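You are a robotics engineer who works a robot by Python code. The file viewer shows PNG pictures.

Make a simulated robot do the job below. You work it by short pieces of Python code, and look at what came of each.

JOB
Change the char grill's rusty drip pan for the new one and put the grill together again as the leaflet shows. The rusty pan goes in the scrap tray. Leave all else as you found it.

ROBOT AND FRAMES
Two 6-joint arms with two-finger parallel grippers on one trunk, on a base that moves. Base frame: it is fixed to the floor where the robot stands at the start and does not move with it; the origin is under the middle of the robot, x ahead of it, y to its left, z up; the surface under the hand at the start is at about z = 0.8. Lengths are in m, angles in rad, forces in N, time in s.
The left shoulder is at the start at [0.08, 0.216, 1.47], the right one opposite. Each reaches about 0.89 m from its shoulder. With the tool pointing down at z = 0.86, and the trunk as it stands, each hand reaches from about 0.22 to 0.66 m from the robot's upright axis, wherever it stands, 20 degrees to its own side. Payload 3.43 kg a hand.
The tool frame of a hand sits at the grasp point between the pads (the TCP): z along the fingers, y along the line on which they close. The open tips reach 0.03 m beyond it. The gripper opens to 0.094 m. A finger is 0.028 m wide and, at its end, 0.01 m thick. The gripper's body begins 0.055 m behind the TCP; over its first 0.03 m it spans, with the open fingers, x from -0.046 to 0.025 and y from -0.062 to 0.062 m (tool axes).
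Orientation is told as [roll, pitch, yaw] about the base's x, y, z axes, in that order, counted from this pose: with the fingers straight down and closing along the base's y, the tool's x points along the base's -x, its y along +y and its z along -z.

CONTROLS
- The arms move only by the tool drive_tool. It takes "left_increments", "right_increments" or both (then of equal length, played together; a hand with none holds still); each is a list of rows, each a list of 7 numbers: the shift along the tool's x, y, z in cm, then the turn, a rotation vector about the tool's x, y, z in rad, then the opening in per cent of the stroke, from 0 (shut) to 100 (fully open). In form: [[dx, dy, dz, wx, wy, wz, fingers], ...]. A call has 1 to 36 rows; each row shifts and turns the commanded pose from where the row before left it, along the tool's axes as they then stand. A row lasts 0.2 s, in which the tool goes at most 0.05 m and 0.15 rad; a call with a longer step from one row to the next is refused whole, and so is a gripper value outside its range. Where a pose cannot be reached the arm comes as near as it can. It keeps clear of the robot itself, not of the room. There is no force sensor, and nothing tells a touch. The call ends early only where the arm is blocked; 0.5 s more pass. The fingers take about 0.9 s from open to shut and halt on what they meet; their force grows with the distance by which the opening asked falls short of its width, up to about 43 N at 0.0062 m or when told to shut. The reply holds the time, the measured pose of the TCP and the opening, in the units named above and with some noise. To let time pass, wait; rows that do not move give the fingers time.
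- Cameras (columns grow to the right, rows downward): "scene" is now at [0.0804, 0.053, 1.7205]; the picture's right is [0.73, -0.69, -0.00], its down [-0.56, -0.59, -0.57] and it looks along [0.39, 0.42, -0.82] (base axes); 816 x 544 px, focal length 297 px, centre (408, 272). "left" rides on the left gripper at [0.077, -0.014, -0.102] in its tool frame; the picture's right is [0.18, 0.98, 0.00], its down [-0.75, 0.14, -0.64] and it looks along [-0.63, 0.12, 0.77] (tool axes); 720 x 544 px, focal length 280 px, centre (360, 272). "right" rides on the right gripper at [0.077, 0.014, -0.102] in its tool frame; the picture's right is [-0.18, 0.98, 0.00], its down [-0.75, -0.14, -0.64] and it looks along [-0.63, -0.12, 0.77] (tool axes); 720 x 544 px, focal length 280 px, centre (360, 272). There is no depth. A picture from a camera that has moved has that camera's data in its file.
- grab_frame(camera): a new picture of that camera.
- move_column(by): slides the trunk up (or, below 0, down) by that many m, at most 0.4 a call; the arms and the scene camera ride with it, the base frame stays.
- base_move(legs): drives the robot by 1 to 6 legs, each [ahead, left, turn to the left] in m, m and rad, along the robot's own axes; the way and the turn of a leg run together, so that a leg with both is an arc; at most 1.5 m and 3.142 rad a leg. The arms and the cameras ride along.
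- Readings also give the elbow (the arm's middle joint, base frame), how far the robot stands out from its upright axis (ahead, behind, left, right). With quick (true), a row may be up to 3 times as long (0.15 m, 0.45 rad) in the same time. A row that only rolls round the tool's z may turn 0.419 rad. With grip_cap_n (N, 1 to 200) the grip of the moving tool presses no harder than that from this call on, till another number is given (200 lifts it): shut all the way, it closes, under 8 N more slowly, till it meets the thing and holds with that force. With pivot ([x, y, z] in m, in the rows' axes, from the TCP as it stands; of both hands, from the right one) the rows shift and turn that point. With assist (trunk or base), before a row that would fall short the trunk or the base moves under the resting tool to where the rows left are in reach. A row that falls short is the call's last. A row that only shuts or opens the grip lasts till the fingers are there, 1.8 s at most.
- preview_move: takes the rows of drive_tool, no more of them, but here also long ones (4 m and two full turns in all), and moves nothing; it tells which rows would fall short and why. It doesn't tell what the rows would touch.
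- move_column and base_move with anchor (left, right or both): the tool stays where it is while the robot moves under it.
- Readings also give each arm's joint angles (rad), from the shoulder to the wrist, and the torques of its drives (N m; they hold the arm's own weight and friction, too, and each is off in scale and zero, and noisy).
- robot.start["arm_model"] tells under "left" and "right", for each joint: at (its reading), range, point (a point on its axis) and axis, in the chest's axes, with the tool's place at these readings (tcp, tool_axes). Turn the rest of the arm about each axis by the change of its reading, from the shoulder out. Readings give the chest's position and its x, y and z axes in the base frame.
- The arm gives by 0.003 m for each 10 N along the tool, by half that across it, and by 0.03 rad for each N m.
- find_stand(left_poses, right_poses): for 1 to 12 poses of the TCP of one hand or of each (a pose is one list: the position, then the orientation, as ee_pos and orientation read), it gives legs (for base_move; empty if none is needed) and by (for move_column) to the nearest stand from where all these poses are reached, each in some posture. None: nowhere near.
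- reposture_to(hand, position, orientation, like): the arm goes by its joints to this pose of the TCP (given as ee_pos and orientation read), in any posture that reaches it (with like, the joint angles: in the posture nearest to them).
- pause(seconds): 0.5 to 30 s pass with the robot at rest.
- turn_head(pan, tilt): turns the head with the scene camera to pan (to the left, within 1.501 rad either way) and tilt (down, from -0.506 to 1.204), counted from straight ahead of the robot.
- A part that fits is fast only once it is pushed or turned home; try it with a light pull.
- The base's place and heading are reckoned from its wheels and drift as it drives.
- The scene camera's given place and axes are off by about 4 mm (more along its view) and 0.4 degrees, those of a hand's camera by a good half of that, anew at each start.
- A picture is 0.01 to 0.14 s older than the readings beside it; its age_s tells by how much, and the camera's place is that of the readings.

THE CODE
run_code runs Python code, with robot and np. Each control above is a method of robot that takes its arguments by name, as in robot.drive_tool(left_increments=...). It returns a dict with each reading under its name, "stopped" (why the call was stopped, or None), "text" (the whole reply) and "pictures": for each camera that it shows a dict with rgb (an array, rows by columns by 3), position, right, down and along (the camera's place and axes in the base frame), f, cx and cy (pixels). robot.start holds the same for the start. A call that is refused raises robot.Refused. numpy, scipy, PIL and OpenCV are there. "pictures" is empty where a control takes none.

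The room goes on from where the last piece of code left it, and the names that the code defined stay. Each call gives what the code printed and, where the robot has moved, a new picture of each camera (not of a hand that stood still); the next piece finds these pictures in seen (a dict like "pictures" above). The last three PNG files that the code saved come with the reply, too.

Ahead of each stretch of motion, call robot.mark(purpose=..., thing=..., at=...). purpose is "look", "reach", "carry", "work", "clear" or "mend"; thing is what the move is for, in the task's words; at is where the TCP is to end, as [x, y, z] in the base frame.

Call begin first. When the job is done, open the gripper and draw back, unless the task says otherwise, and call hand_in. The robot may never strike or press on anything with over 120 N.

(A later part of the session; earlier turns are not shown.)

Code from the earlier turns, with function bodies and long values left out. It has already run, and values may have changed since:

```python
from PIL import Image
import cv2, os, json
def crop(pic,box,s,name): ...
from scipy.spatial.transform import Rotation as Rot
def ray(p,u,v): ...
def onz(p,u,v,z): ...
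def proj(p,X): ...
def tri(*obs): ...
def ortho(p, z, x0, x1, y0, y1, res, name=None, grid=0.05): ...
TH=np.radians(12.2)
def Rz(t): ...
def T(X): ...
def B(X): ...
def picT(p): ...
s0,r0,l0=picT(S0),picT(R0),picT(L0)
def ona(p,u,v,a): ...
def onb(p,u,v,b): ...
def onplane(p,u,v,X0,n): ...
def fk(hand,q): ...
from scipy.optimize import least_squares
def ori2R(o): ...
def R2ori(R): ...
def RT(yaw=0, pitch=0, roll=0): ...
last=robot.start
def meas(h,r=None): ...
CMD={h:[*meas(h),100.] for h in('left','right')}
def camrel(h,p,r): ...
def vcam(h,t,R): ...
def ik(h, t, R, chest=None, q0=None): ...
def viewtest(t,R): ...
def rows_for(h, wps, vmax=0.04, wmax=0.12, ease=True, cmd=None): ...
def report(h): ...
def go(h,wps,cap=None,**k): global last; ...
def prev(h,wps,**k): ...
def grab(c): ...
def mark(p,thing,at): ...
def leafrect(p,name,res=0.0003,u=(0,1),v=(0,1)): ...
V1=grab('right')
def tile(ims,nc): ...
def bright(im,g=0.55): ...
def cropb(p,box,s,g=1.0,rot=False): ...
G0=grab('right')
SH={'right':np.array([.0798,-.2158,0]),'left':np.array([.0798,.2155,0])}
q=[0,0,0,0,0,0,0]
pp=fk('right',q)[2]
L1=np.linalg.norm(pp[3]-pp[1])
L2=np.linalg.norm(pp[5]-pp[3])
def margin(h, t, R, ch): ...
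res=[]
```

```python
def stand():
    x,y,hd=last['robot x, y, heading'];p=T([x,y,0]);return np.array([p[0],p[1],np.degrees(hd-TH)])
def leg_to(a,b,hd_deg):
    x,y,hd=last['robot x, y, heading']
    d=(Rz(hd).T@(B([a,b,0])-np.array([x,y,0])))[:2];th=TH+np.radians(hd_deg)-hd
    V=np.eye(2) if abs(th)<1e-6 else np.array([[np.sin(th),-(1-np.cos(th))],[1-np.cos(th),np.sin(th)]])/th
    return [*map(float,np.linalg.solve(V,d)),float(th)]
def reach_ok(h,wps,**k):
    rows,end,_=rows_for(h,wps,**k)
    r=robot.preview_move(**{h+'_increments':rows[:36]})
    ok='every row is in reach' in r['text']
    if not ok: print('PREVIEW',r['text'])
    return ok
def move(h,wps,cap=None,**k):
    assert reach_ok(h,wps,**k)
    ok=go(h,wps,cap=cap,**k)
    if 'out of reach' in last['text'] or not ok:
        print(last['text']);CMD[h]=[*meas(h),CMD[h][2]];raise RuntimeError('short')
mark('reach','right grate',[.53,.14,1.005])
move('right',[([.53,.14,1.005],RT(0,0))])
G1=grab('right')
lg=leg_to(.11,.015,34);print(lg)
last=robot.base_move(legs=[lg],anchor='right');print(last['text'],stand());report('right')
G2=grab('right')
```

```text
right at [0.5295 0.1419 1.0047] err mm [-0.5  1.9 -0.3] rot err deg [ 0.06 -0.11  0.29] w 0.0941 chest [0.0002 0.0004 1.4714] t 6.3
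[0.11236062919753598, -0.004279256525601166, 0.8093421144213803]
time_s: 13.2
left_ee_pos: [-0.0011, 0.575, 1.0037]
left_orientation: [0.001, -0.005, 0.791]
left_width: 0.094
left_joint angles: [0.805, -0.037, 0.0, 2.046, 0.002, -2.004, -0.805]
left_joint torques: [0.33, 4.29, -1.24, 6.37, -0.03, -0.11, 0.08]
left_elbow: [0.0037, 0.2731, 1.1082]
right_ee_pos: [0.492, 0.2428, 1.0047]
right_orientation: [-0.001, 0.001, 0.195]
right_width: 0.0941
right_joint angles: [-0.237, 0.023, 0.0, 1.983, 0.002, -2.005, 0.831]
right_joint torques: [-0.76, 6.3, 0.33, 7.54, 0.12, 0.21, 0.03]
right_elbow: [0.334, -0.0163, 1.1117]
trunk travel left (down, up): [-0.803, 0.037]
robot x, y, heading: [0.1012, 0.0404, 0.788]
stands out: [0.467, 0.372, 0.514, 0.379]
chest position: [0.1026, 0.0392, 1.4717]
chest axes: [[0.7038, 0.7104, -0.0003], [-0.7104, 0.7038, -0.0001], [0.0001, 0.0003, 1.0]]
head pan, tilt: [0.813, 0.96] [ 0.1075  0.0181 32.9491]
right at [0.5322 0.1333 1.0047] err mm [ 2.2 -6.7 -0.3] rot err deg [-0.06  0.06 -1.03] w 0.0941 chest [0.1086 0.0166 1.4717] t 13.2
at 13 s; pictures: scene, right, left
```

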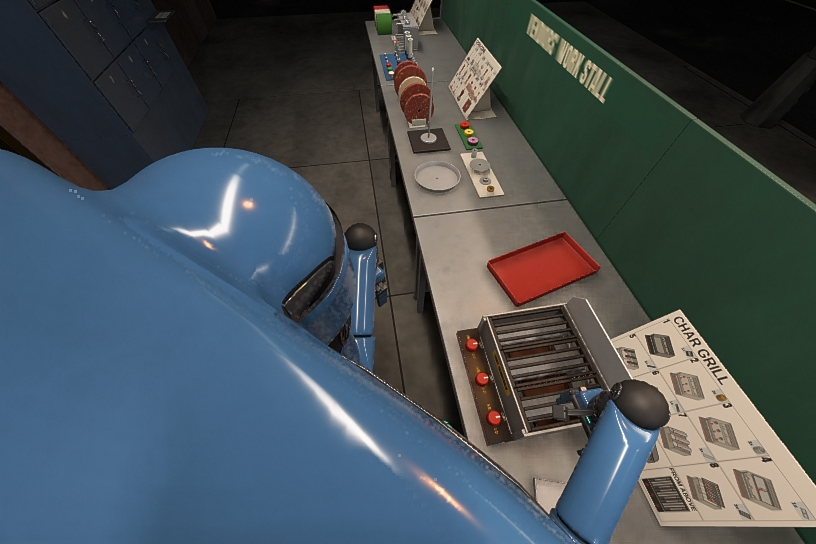

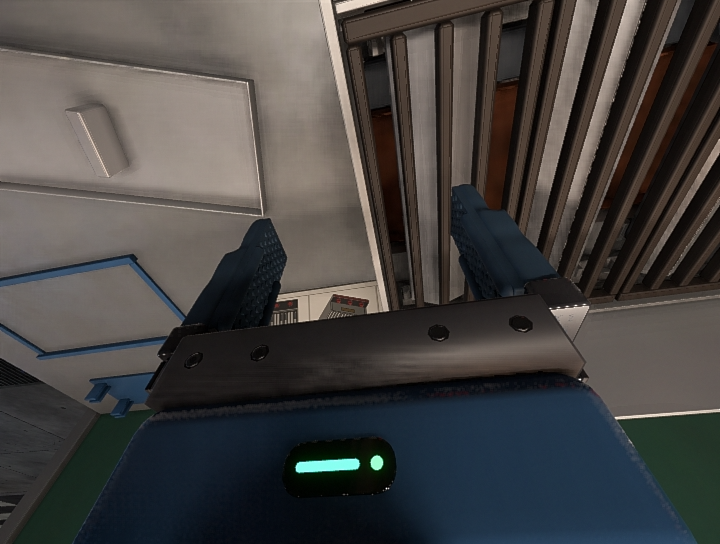

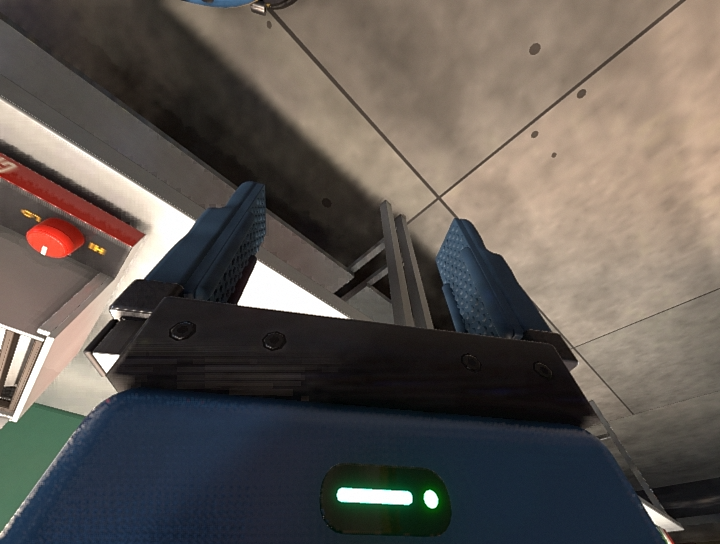

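```python
s3=grab('scene')
print(G1['position'],G2['position'])
Image.fromarray(np.hstack([ortho(G1,.932,.42,.70,.12,.40,.0004,None,.02),ortho(G2,.932,.42,.70,.12,.40,.0004,None,.02)])).save('a.png')
Image.fromarray(np.hstack([cropb(G1,(300,0,620,320),2.4,.7),cropb(G2,(300,0,620,320),2.4,.7)])).save('b.png')
Image.fromarray(cropb(s3,(440,220,700,460),5,.8)).save('c.png')
```

```text
[0.452  0.1556 1.1064] [0.456  0.1482 1.1075]
at 13 s; pictures: a.png, b.png, c.png
```

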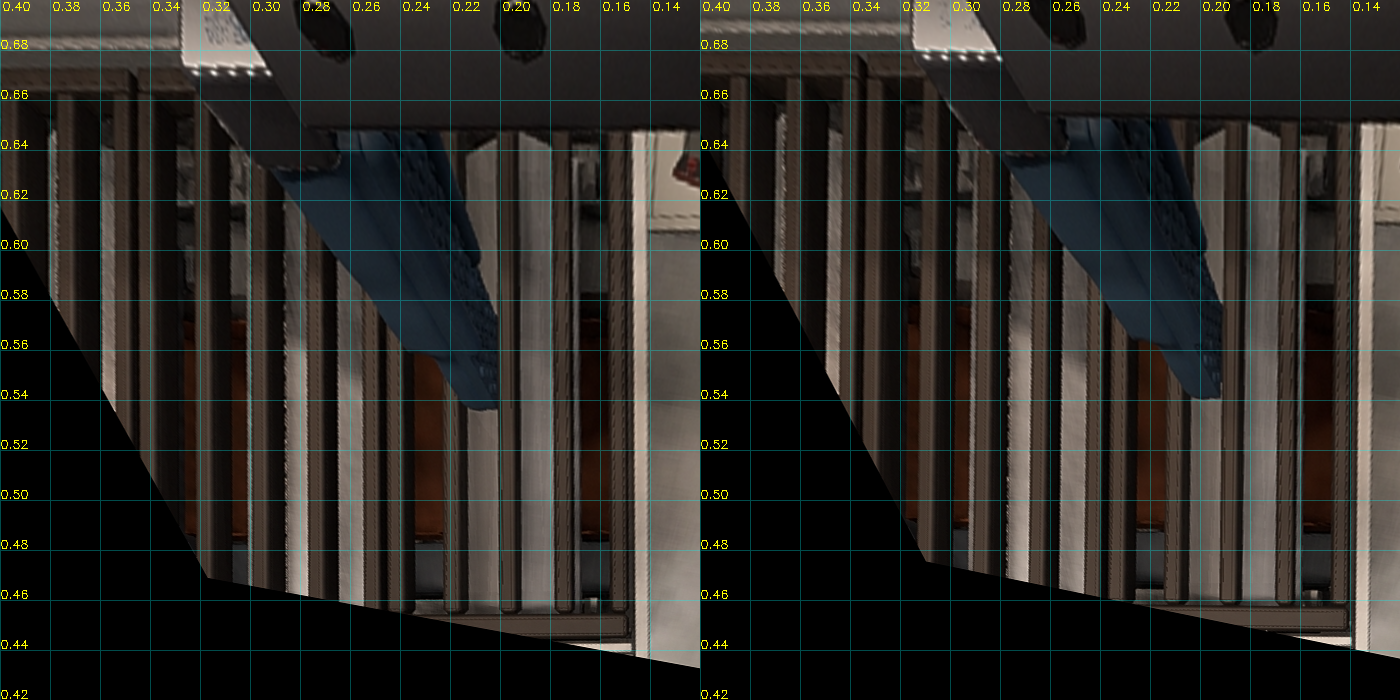

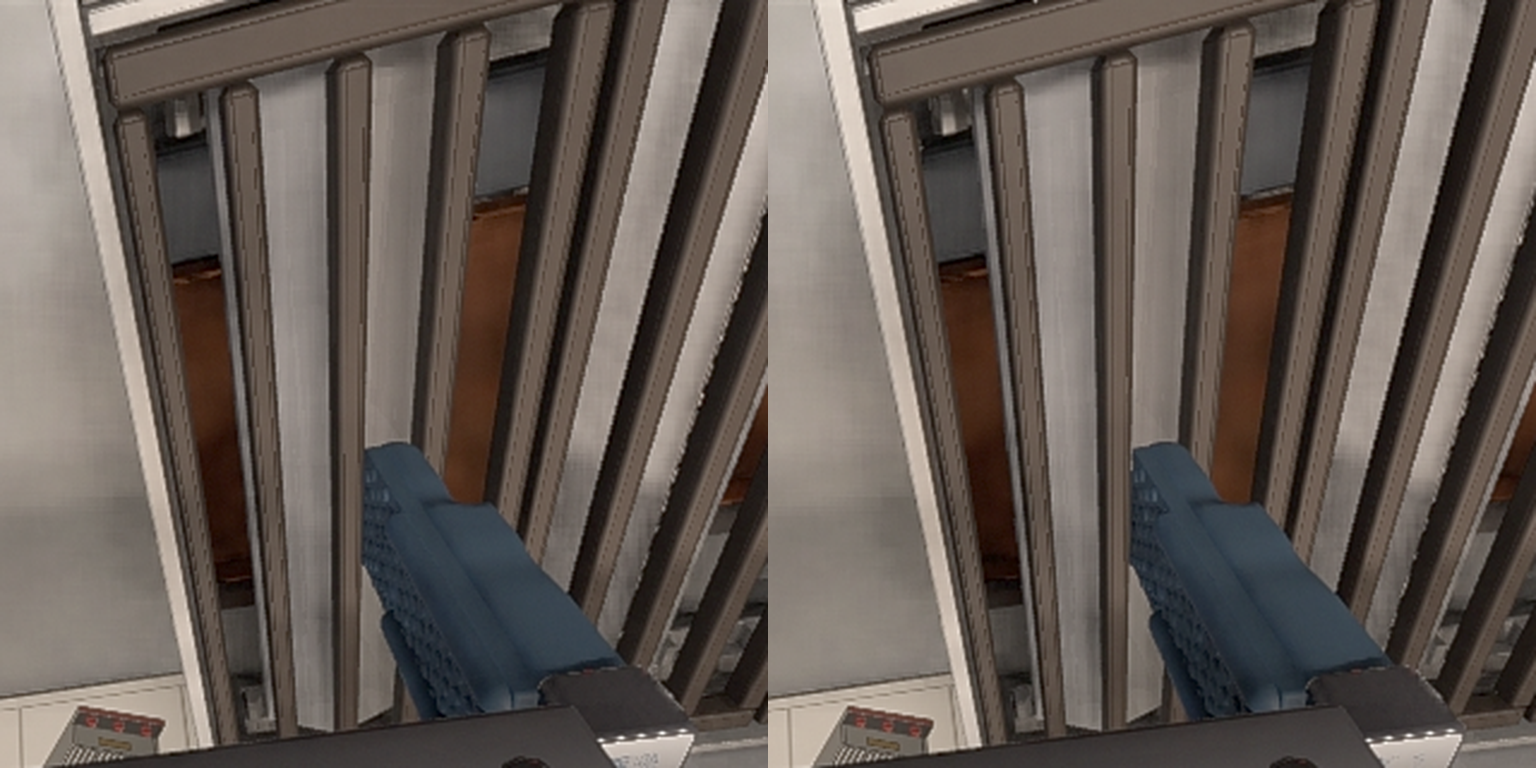

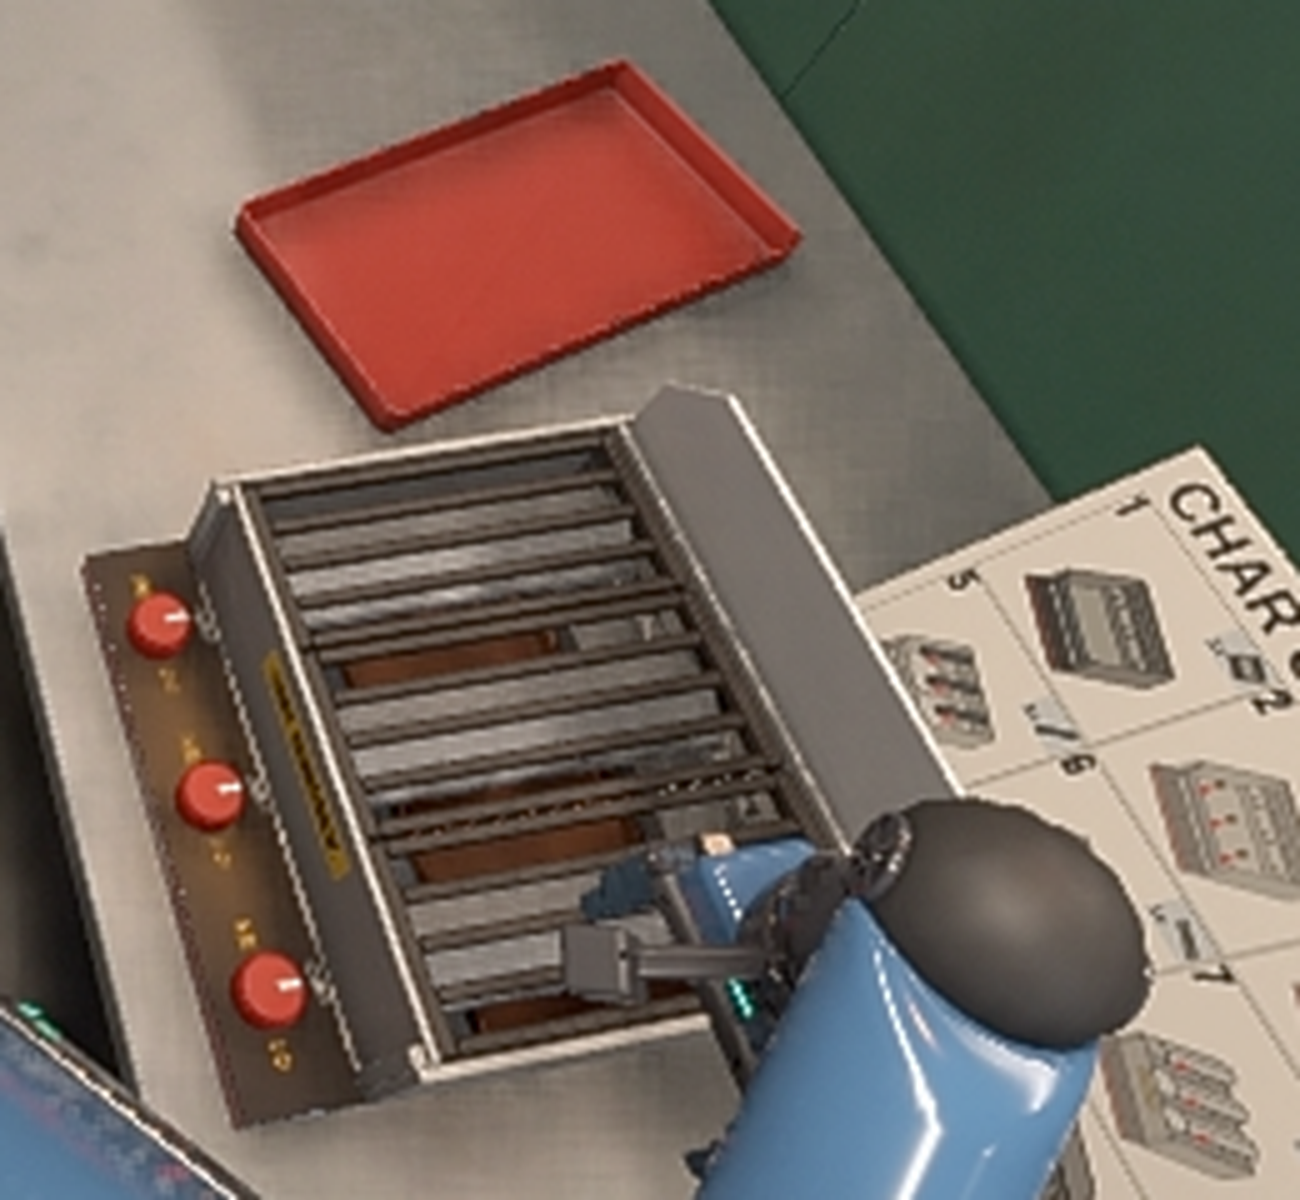

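```python
OFF=np.zeros(3)
def T(X): return (np.asarray(X,float)-OFF)@Rz(TH)
def B(X): return np.asarray(X,float)@Rz(TH).T+OFF
def picT(p):
    q=dict(p);q['position']=T(p['position'])
    for k in('right','down','along'): q[k]=np.asarray(p[k])@Rz(TH)
    return q
def grabraw(c,n=6):
    rs=[robot.grab_frame(camera=c) for i in range(n)]
    ps=[r['pictures'][c] for r in rs];p=dict(ps[-1])
    p['rgb']=np.mean([x['rgb'] for x in ps],0).round().astype(np.uint8)
    for k in('position','right','down','along'): p[k]=np.mean([x[k] for x in ps],0)
    if c!='scene' and c+'_ee_pos' in rs[0]:
        p['tcp_raw']=np.mean([r[c+'_ee_pos'] for r in rs],0);p['ori_raw']=np.mean([r[c+'_orientation'] for r in rs],0);p['w']=np.mean([r[c+'_width'] for r in rs])
        p['sd']=np.std([r[c+'_ee_pos'] for r in rs],0)
    p['time']=rs[-1].get('time_s')
    return p
G2r=grabraw('right',10)
print({k:v for k,v in G2r.items() if k!='rgb'})
Rr=ori2R(G2r['ori_raw']);print(Rr.T@(G2r['position']-G2r['tcp_raw']),[Rr.T@G2r[k] for k in('right','down','along')])
Image.fromarray(tile([cropb(V1,(430,170,530,270),7,.55),cropb(V1,(210,200,310,300),7,.55),cropb(G2r,(430,170,530,270),7,.55),cropb(G2r,(210,200,310,300),7,.55)],2)).save('a.png')
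```

```text
{'position': array([0.4144, 0.2412, 1.1075]), 'right': array([-0.0107,  0.9999,  0.0002]), 'down': array([0.7681, 0.008 , 0.6402]), 'along': array([ 0.6402,  0.007 , -0.7682]), 'f': 280.4, 'cx': 360.0, 'cy': 272.0, 'age_s': 0.072, 'time': None}
Traceback (most recent call last):
  File "code16", line 21, in <module>
    Rr=ori2R(G2r['ori_raw']);print(Rr.T@(G2r['position']-G2r['tcp_raw']),[Rr.T@G2r[k] for k in('right','down','along')])
             ~~~^^^^^^^^^^^
KeyError: 'ori_raw'
at 13 s; pictures: none, as the robot has not moved
```

```python
rs=[robot.grab_frame(camera='right') for i in range(6)]
print(rs[0].keys(),rs[0]['text'])
for r in rs: print(r['pictures']['right']['position'],r['pictures']['right']['along'],r['pictures']['right']['age_s'],r['pictures']['right']['rgb'][100,100])
print(last['right_ee_pos'],last['right_orientation'],last['pictures'].keys(),[ (k,v['position']) for k,v in last['pictures'].items()])
print(robot.preview_move(right_increments=[[0,0,0,0,0,0,100]]).keys())
Rr=ori2R(last['right_orientation']);print(Rr.T@(G2r['position']-last['right_ee_pos']),[Rr.T@G2r[k] for k in('right','down','along')])
Image.fromarray(tile([cropb(V1,(430,170,530,270),7,.55),cropb(V1,(210,200,310,300),7,.55),cropb(G2r,(430,170,530,270),7,.55),cropb(G2r,(210,200,310,300),7,.55)],2)).save('a.png')
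```

```text
dict_keys(['stopped', 'text', 'taken', 'pictures']) taken
[0.4144 0.2412 1.1075] [ 0.6402  0.007  -0.7682] 0.072 [100  91  86]
[0.4144 0.2412 1.1075] [ 0.6402  0.007  -0.7682] 0.072 [98 91 84]
[0.4144 0.2412 1.1075] [ 0.6402  0.007  -0.7682] 0.072 [109  99  94]
[0.4144 0.2412 1.1075] [ 0.6402  0.007  -0.7682] 0.072 [99 91 86]
[0.4144 0.2412 1.1075] [ 0.6402  0.007  -0.7682] 0.072 [104  96  89]
[0.4144 0.2412 1.1075] [ 0.6402  0.007  -0.7682] 0.072 [87 81 75]
[0.492, 0.2428, 1.0047] [-0.001, 0.001, 0.195] dict_keys([]) []
dict_keys(['stopped', 'text', 'every row is in reach', 'pictures'])
[ 0.0765  0.0134 -0.1027] [array([-0.1832,  0.983 , -0.0014]), array([-0.7545, -0.1416, -0.6408]), array([-0.6302, -0.1164,  0.7677])]
at 13 s; pictures: scene, a.png
```

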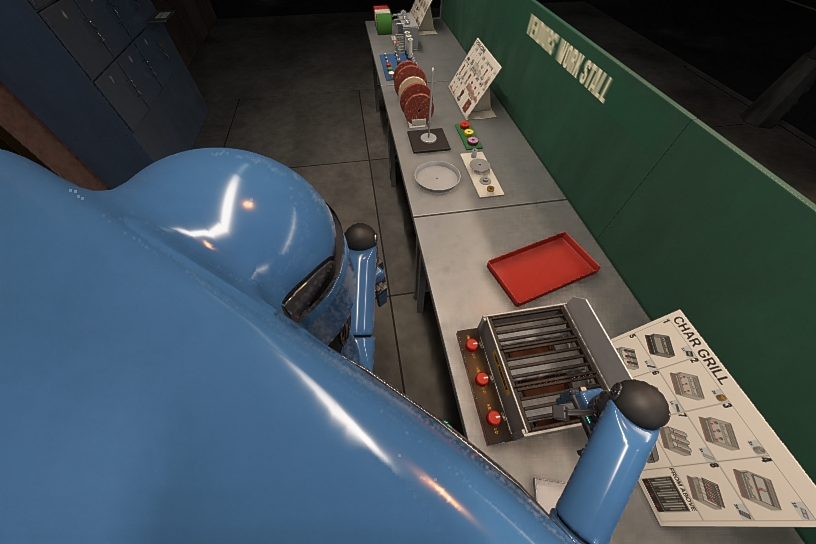

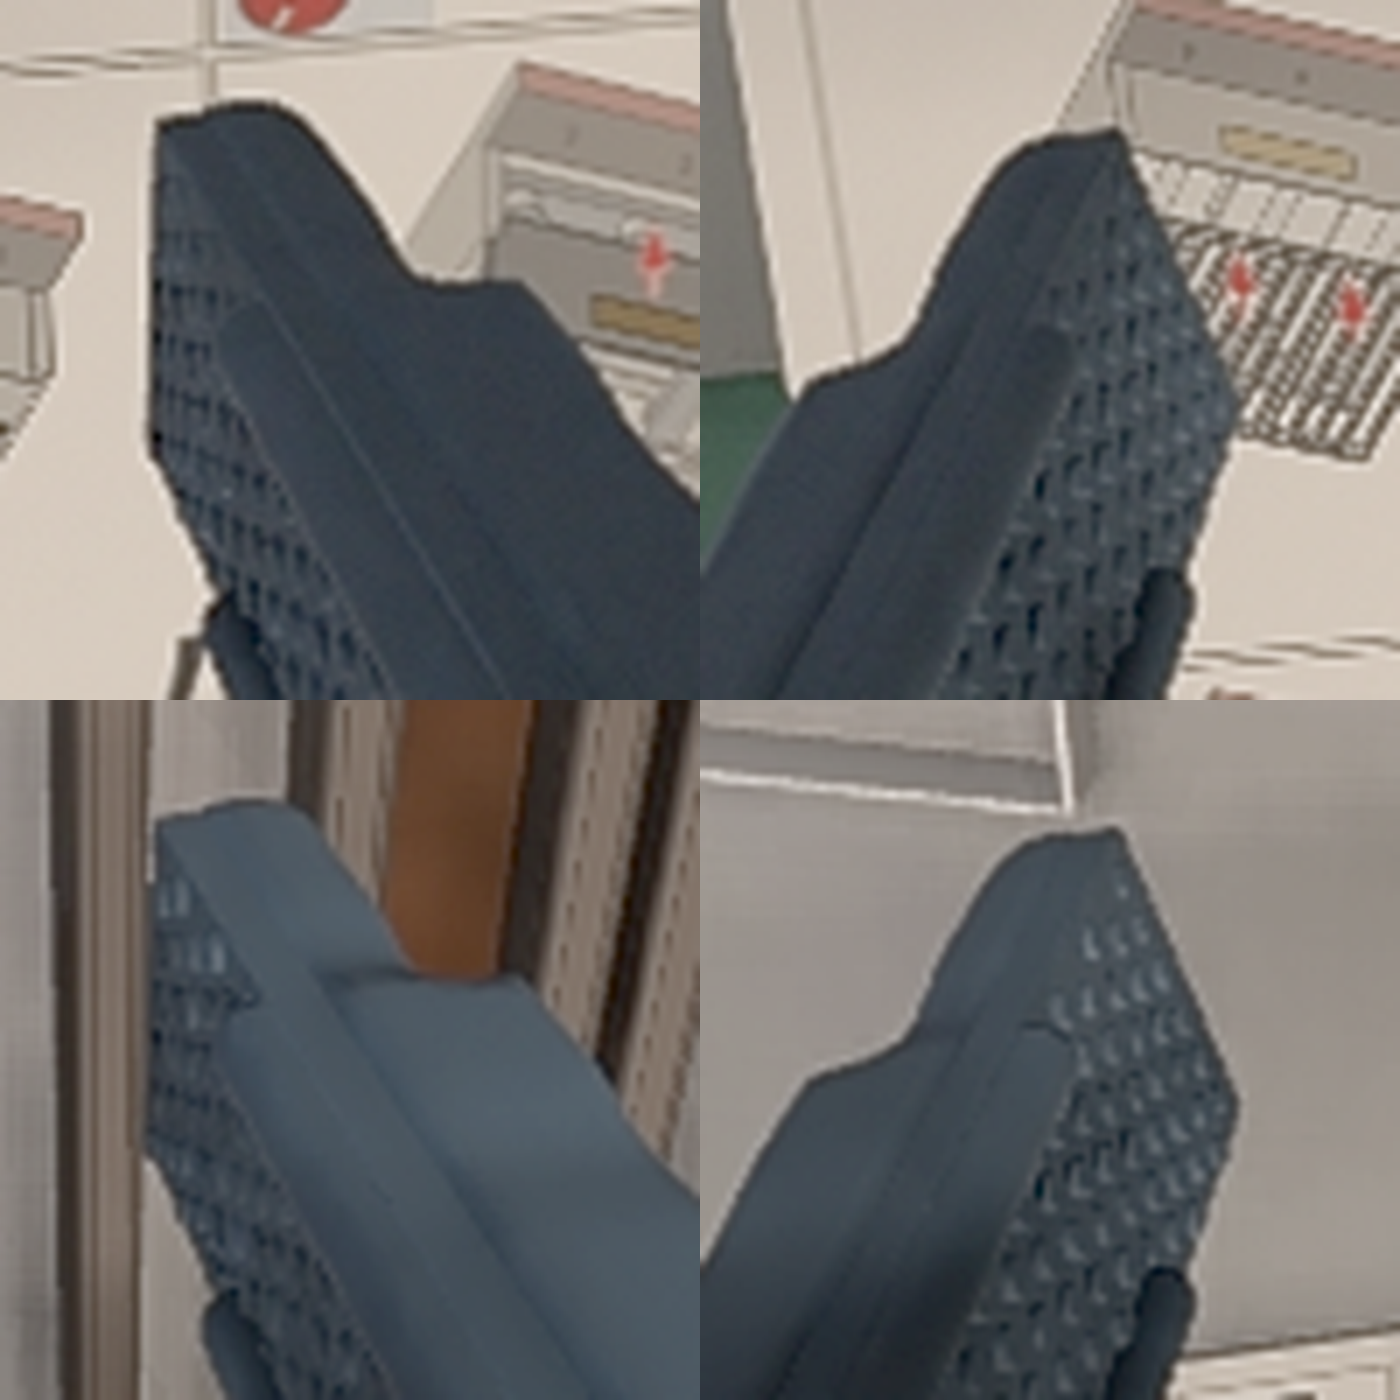

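```python
def unit(v): v=np.array(v,float);return v/np.linalg.norm(v)
def orth(M):
    u,s,vt=np.linalg.svd(M);return u@vt
def camM(p): return orth(np.array([p['right'],p['down'],p['along']]).T)
# camera in the tool frame (first estimate)
MT={'right':orth(np.array([[-0.1833,0.983,0.0],[-0.7540,-0.1406,-0.6416],[-0.6307,-0.1177,0.7670]]).T)}
MT['left']=orth(np.array([[0.1833,0.983,0.0],[-0.7540,0.1406,-0.6416],[-0.6307,0.1177,0.7670]]).T)
PT={'right':np.array([.0767,.0138,-.1023]),'left':np.array([.0767,-.0138,-.1023])}
def toolcam(h): return dict(position=PT[h],right=MT[h][:,0],down=MT[h][:,1],along=MT[h][:,2],f=280.4,cx=360.,cy=272.)
def tcp_of(p,h):
    R=camM(p)@MT[h].T;return p['position']-R@PT[h],R
tc=toolcam('right')
for n,a,b in[('near tip',(452.4,187.1),(269.7,218.3)),('far tip',(451.3,234.6),(287.3,258.3))]:
    print(n,onb(tc,*a,.04705),onb(tc,*b,-.04705))
for n,a,b,y in[('step in',(489.3,209.7),(240.7,248.6),.057),('step out',(505,210),(225.4,254.7),.062),('lip',(462,217),(263,248.6),.045)]:
    print(n,onb(tc,*a,y),onb(tc,*b,-y))
# drift
g1=cv2.cvtColor(G1['rgb'],cv2.COLOR_RGB2GRAY);g2=cv2.cvtColor(G2r['rgb'],cv2.COLOR_RGB2GRAY)
handmask={}
m=np.full((544,720),255,np.uint8)
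cv2.fillPoly(m,[np.array([(60,544),(140,400),(150,330),(200,260),(245,210),(280,210),(298,260),(285,310),(455,290),(440,235),(442,175),(480,175),(520,205),(600,280),(600,380),(710,544)])],0);handmask['right']=m
pts=cv2.goodFeaturesToTrack(cv2.GaussianBlur(g1,(0,0),1),120,.03,10,mask=m)
p2,st,er=cv2.calcOpticalFlowPyrLK(g1,g2,pts,None,winSize=(15,15),maxLevel=1)
pts=pts[st[:,0]==1,0]+.5;p2=p2[st[:,0]==1,0]+.5
X=[];U=[]
for a,b in zip(pts,p2):
    x=onz(G1,*a,.93)
    if x[1]<.14: x=onz(G1,*a,.805)
    if 0.3<x[0]<1.0: X.append(x);U.append(b)
X=np.array(X);U=np.array(U)
def f(x): return (proj(G2r,X@Rz(x[2]).T+[x[0],x[1],x[3]])-U).ravel()
s=least_squares(f,[0,0,TH,0],loss='soft_l1',f_scale=.3);print(len(X),s.x,np.degrees(s.x[2]),np.median(abs(s.fun)))
TH=s.x[2];OFF=np.array([s.x[0],s.x[1],0])
G2=picT(G2r);print(tcp_of(G1,'right'),tcp_of(G2,'right'),meas('right')[0],stand())
```

```text
near tip [0.0149 0.0471 0.0261] [ 0.0129 -0.0471  0.0306]
far tip [-0.012   0.0471  0.0259] [-0.0142 -0.047   0.0306]
step in [0.0122 0.057  0.0048] [ 0.0105 -0.057   0.0085]
step out [0.0128 0.062  0.0016] [ 0.0119 -0.062   0.003 ]
lip [0.0126 0.045  0.0018] [ 0.0102 -0.045   0.0059]
96 [-0.      0.0002  0.1945  0.0003] 11.141803244972891 0.3717513061948239
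(array([0.529 , 0.1422, 1.0043]), array([[-1.    , -0.0025,  0.0029],
       [-0.0025,  1.    ,  0.0021],
       [-0.0029,  0.0021, -1.    ]])) (array([0.5297, 0.1427, 1.0051]), array([[-1.    , -0.0006, -0.0017],
       [-0.0006,  1.    ,  0.0006],
       [ 0.0017,  0.0006, -1.    ]])) [0.5296 0.1429 1.0047] [ 0.1071  0.0199 34.0073]
at 13 s; pictures: none, as the robot has not moved
```

```python
DC={'right':np.array([0,-.00075,.0005]),'left':np.zeros(3)}
def fixcam(p,h):
    q=dict(p);t,R=tcp_of(p,h);q['tcp']=t;q['R']=R;q['position']=p['position']+R@DC[h];return q
def grab(c,n=6):
    p=picT(grabraw(c,n))
    return p if c=='scene' else fixcam(p,c)
G0c,G1c,G2c,V1c=[fixcam(p,'right') for p in(G0,G1,G2,V1)]
def gray(im): return cv2.cvtColor(im,cv2.COLOR_RGB2GRAY).astype(float)
def sweep(p1,p2,box,zs,res=.0004):
    out=[]
    for z in zs:
        a=gray(ortho(p1,z,*box,res,None,0));b=gray(ortho(p2,z,*box,res,None,0))
        a=a-cv2.GaussianBlur(a,(0,0),6);b=b-cv2.GaussianBlur(b,(0,0),6)
        out.append((a*b).sum()/np.sqrt((a*a).sum()*(b*b).sum()))
    i=int(np.argmax(out));return round(zs[i],4),round(out[i],2)
zs=np.arange(.91,.95,.0005)
print(sweep(G0c,G2c,(.655,.678,.33,.44),zs),sweep(G0c,G2c,(.679,.69,.33,.44),zs),sweep(G0c,G2c,(.52,.6,.139,.15),zs))
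Image.fromarray(np.vstack([bright(ortho(p,.929,.6,.70,.13,.47,.00025,None,.01),.6) for p in(G0c,G2c,V1c)])).save('a.png')
Image.fromarray(np.vstack([bright(ortho(p,.929,.43,.56,.13,.47,.00025,None,.01),.6) for p in(G0c,G2c)])).save('b.png')
```

```text
(np.float64(0.928), np.float64(0.65)) (np.float64(0.931), np.float64(0.81)) (np.float64(0.939), np.float64(0.95))
at 13 s; pictures: a.png, b.png
```

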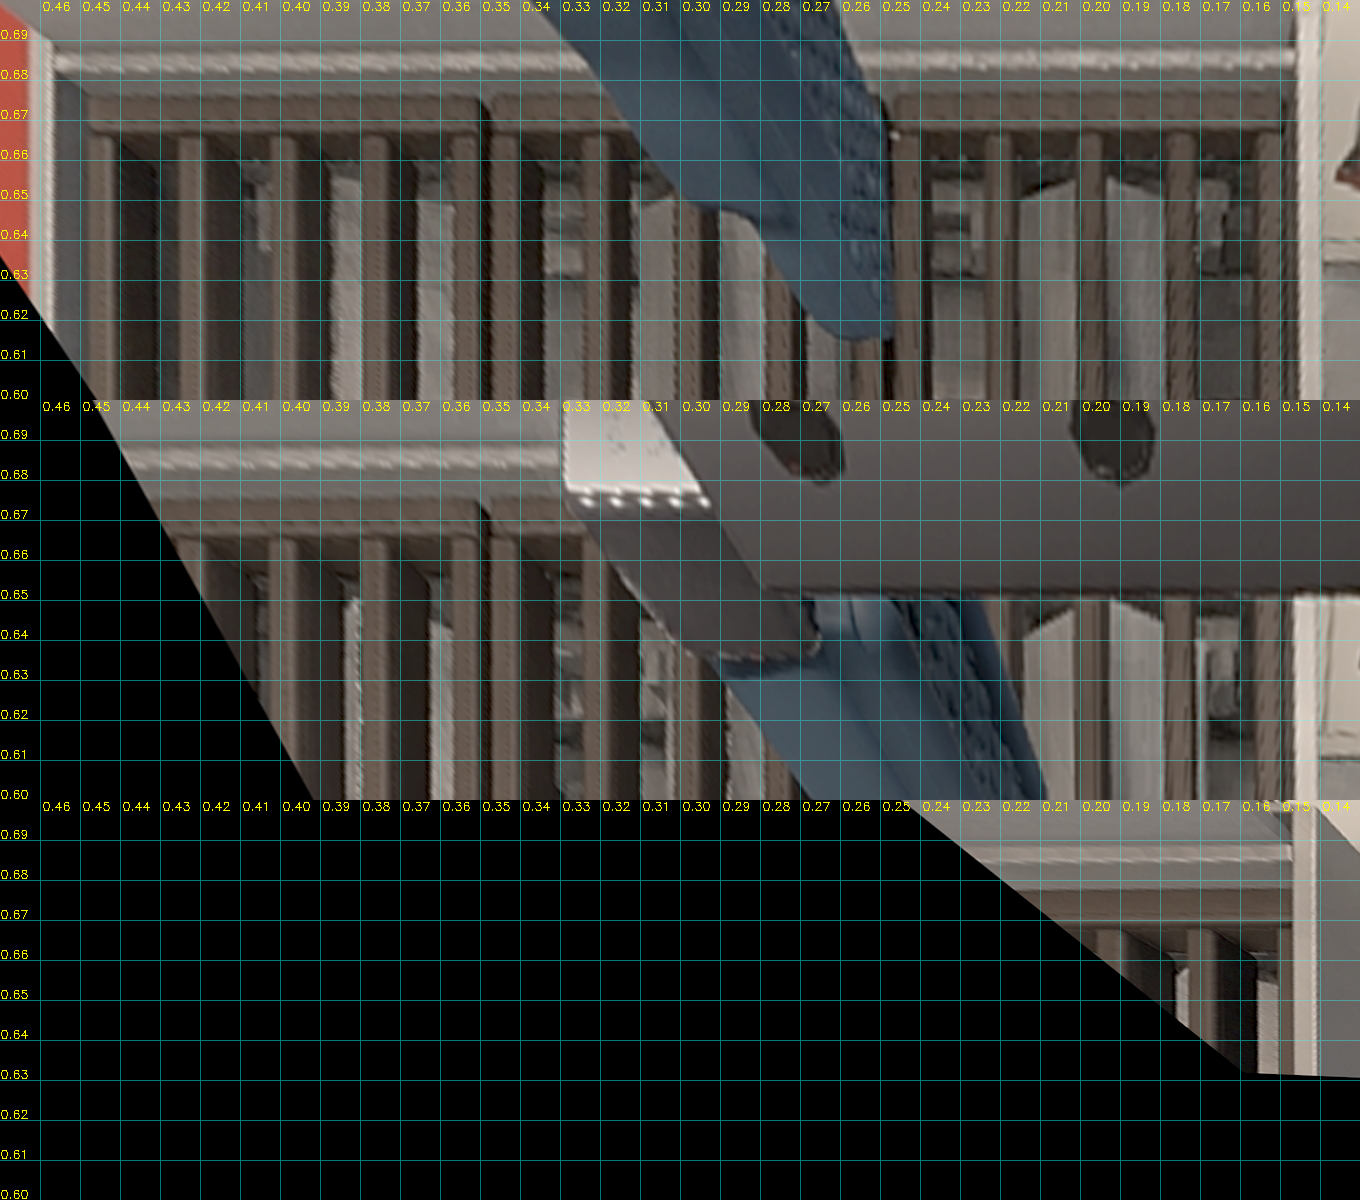

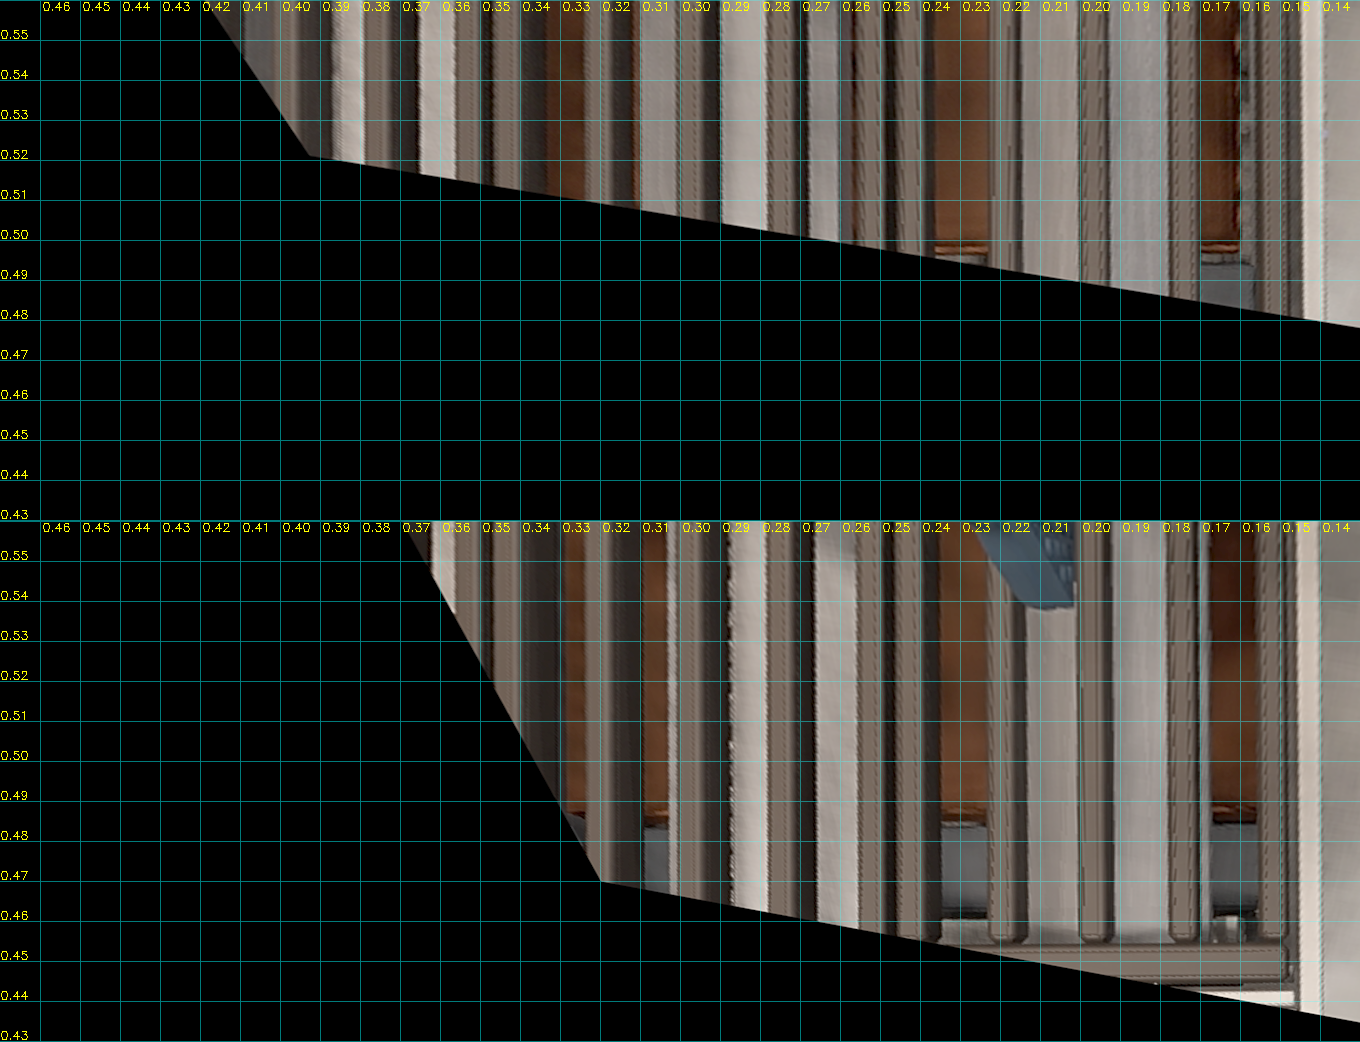

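```python
def sync(h,g=None):
    p=grab(h,1);CMD[h]=[p['tcp'],p['R'],CMD[h][2] if g is None else g];return p
def meas(h,r=None):
    r=r or last
    return T(r[h+'_ee_pos']),Rz(TH).T@ori2R(r[h+'_orientation'])
def where(h,p=None):
    p=p or grab(h,1);c=CMD[h]
    print(h,'cam-tcp',p['tcp'],'err mm',((p['tcp']-c[0])*1000).round(1),'rot',np.degrees(Rot.from_matrix(p['R']@c[1].T).as_rotvec()).round(2))
def pct(w): return 100*w/0.094
sync('right')
mark('reach','right grate',[.56,.1975,.947])
move('right',[([.56,.1975,1.005],RT(0),pct(.058))])
where('right')
last=robot.move_column(by=-0.03);CMD['right'][0]=CMD['right'][0]+[0,0,-.03];report('right')
H=grab('right');where('right',H)
def overlay(p,h,t,R,w,name=None,box=(200,0,560,330),s=3.5,g=.65,extra=()):
    # where the fingertips would stand with the TCP at t
    im=cropb(p,box,s,g).copy()
    def px(X): return ((proj(p,X)-box[:2])*s).round().astype(np.int32)
    for sg in(1,-1):
        c=np.array([[.0135,sg*w/2,.03],[-.0135,sg*w/2,.03],[-.0135,sg*(w/2+.01),.03],[.0135,sg*(w/2+.01),.03]])
        cv2.polylines(im,[px(np.array(t)+c@R.T)],True,(0,255,0),1)
    for e in extra: cv2.polylines(im,[px(np.array(e))],True,(255,255,0),1)
    if name: Image.fromarray(im).save(name)
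    return im
overlay(H,'right',[.56,.1975,.959],RT(0),last['right_width'],'a.png')
print(sweep(H,G2c,(.46,.53,.15,.26),zs))
Image.fromarray(np.vstack([bright(ortho(p,.929,.47,.62,.13,.35,.00025,None,.01),.6) for p in(H,G2c)])).save('b.png')
```

```text
right at [0.5595 0.1969 1.004 ] err mm [-0.5 -0.6 -1. ] rot err deg [-0.06  0.06  0.03] w 0.0575 chest [0.108  0.0183 1.4717] t 14.3
right cam-tcp [0.5594 0.1971 1.0037] err mm [-0.6 -0.4 -1.3] rot [-0.07  0.07  0.08]
right at [0.5591 0.1968 0.974 ] err mm [-0.9 -0.7 -1. ] rot err deg [-0.06  0.06  0.03] w 0.0575 chest [0.1069 0.0193 1.4445] t 15.2
right cam-tcp [0.5597 0.1975 0.9738] err mm [-0.3  0.  -1.2] rot [0.03 0.08 0.14]
(np.float64(0.9205), np.float64(0.36))
at 15 s; pictures: scene, right, left, a.png, b.png
```

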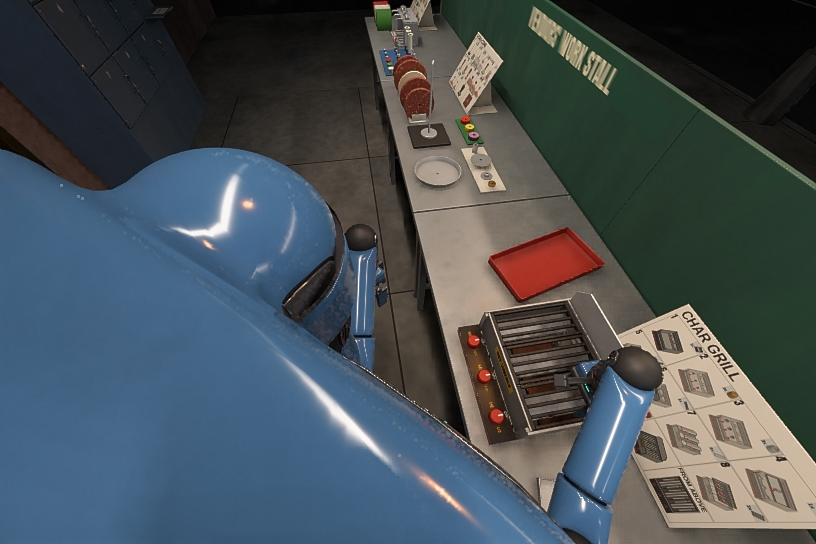

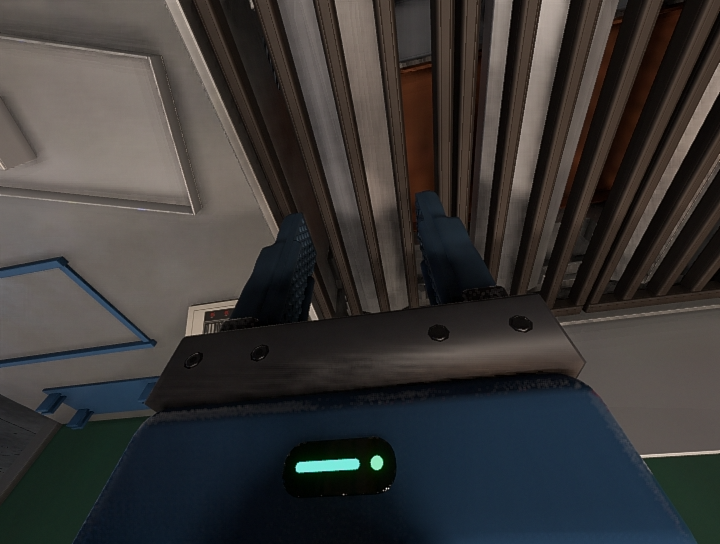

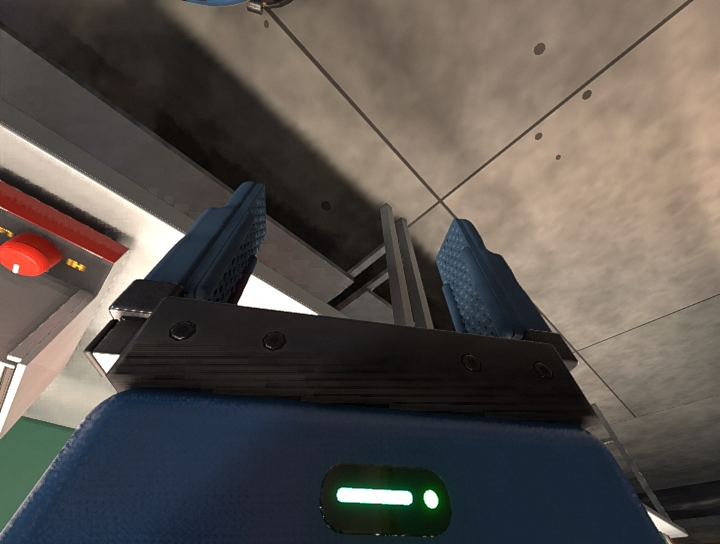

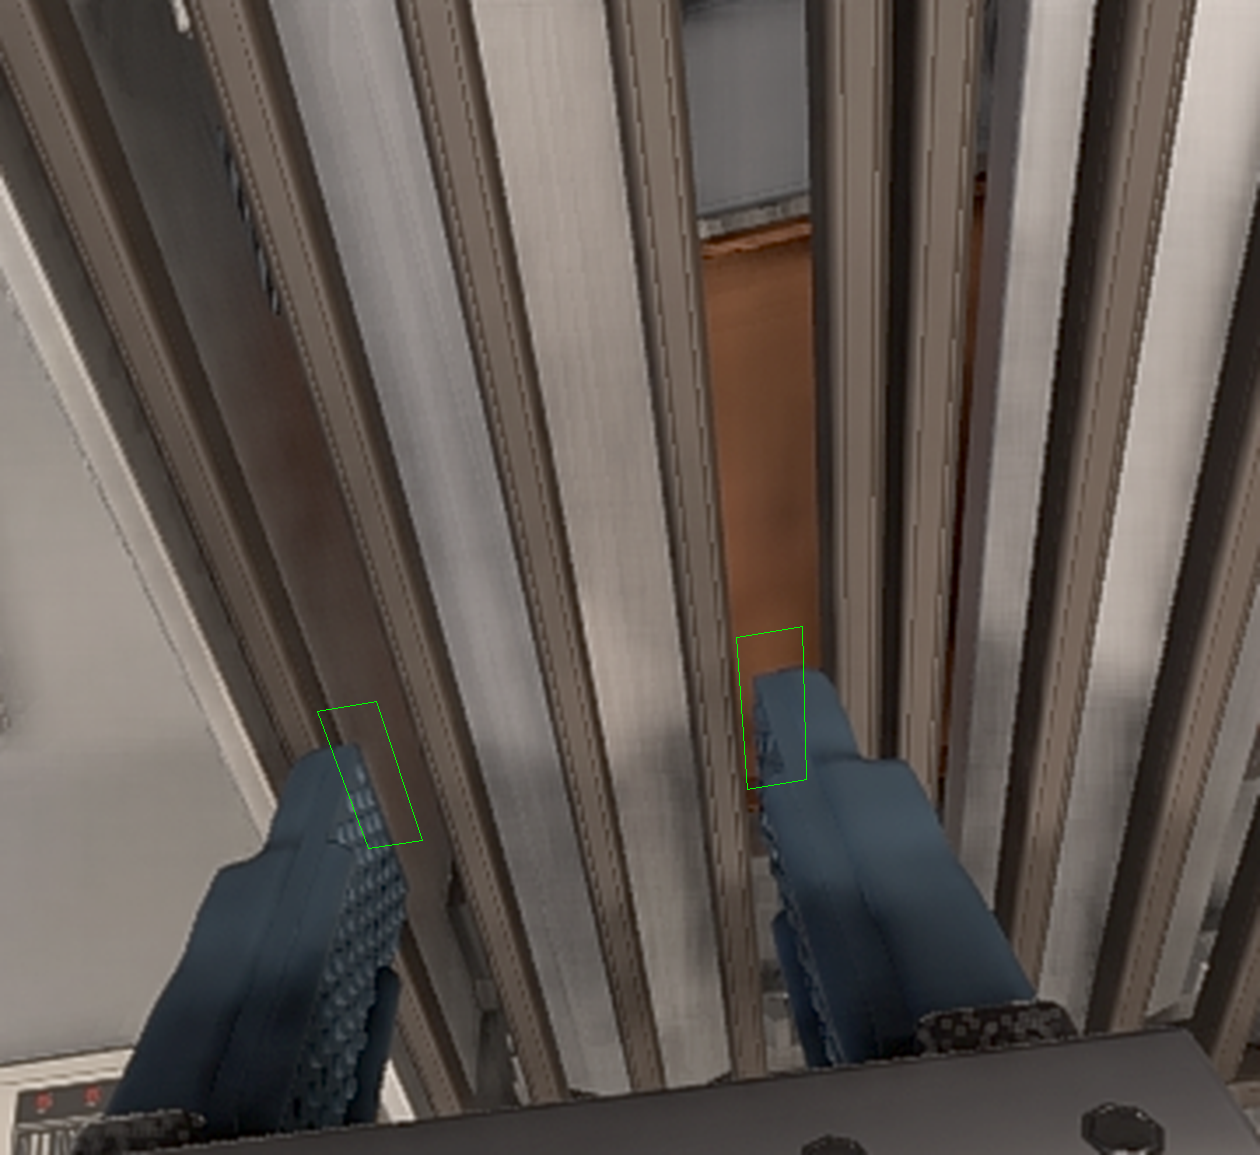

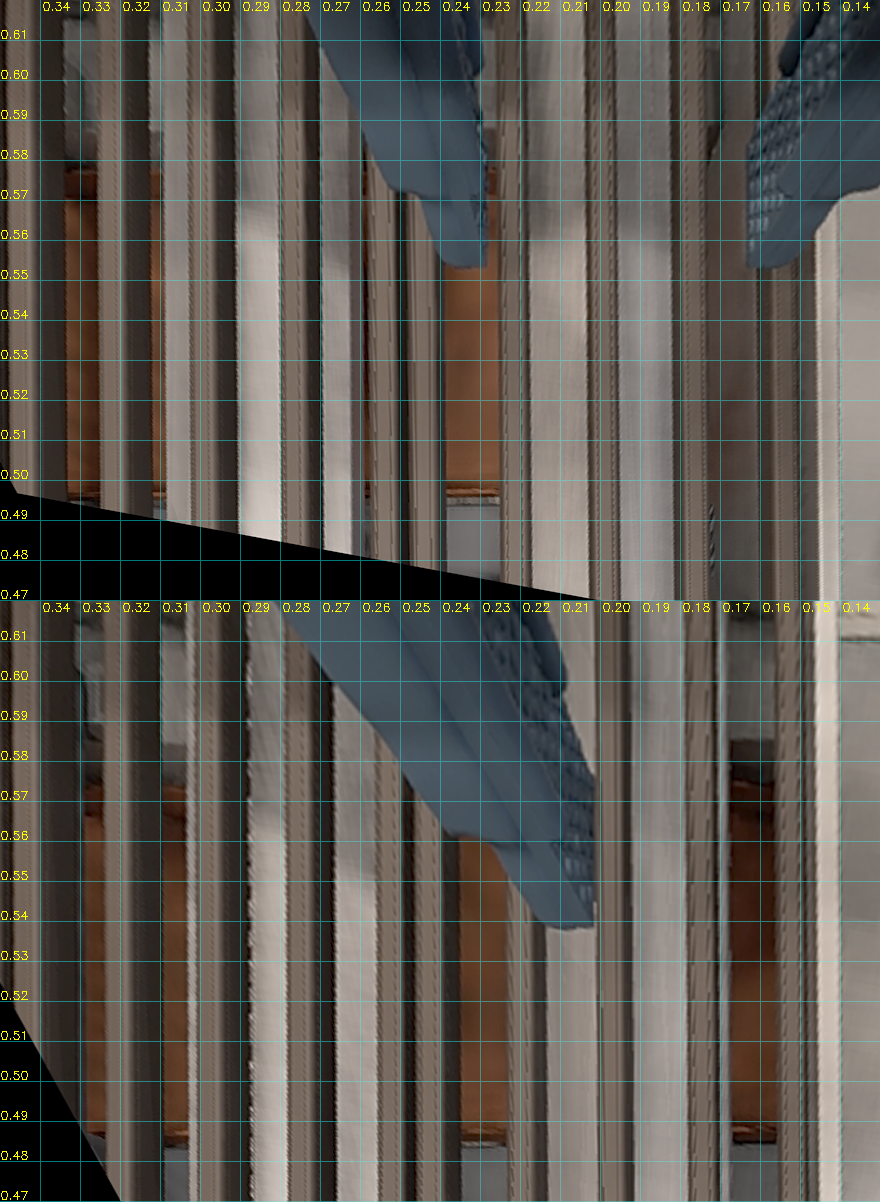

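```python
def grip(h,g=0,cap=None):
    global last
    kw={h+'_increments':[[0,0,0,0,0,0,float(g)]]}
    if cap: kw['grip_cap_n']=cap
    last=robot.drive_tool(**kw);CMD[h][2]=float(g);report(h)
REC={}
move('right',[([.56,.1986,.942],RT(0.2),None,.025)])
grip('right',0)
A=grab('right');where('right',A);REC['g1_in']=A
assert .045<last['right_width']<.056
mark('carry','right grate',[.71,-.46,.835])
move('right',[([.56,.1986,.986],RT(0.2),None,.025)])
A2=grab('right');where('right',A2)
# frame
for n,a,b in[('rail FL top',(101,192),(134,256)),('rail BL',(180,278),(192,321))]: print(n,tri((G0c,*a),(G2c,*b)))
Image.fromarray(np.vstack([bright(ortho(p,.81,.58,.84,-.56,-.14,.0005,None,.02),.7) for p in(s0,G0c,V1c)])).save('a.png')
```

```text
right at [0.5603 0.1965 0.9398] err mm [ 0.3 -2.1 -2.2] rot err deg [-0.06  0.06 -0.17] w 0.0576 chest [0.1067 0.019  1.4446] t 16.1
right at [0.5604 0.1969 0.9394] err mm [ 0.4 -1.7 -2.6] rot err deg [-0.06  0.11  0.06] w 0.0539 chest [0.107  0.0194 1.4445] t 17.7
right cam-tcp [0.5598 0.1989 0.9402] err mm [-0.2  0.3 -1.8] rot [ 0.09  0.06 -0.01]
right at [0.5571 0.1967 0.9847] err mm [-2.9 -1.9 -1.3] rot err deg [-0.06  0.23  0.06] w 0.0539 chest [0.1092 0.0181 1.443 ] t 19.2
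right cam-tcp [0.5577 0.197  0.9851] err mm [-2.3 -1.6 -0.9] rot [-0.04  0.18  0.08]
rail FL top (array([ 0.6139, -0.1742,  0.8124]), [0.0, 0.0])
rail BL (array([ 1.0766, -0.5337,  0.4794]), [0.0071, 0.0071])
at 19 s; pictures: scene, right, a.png
```

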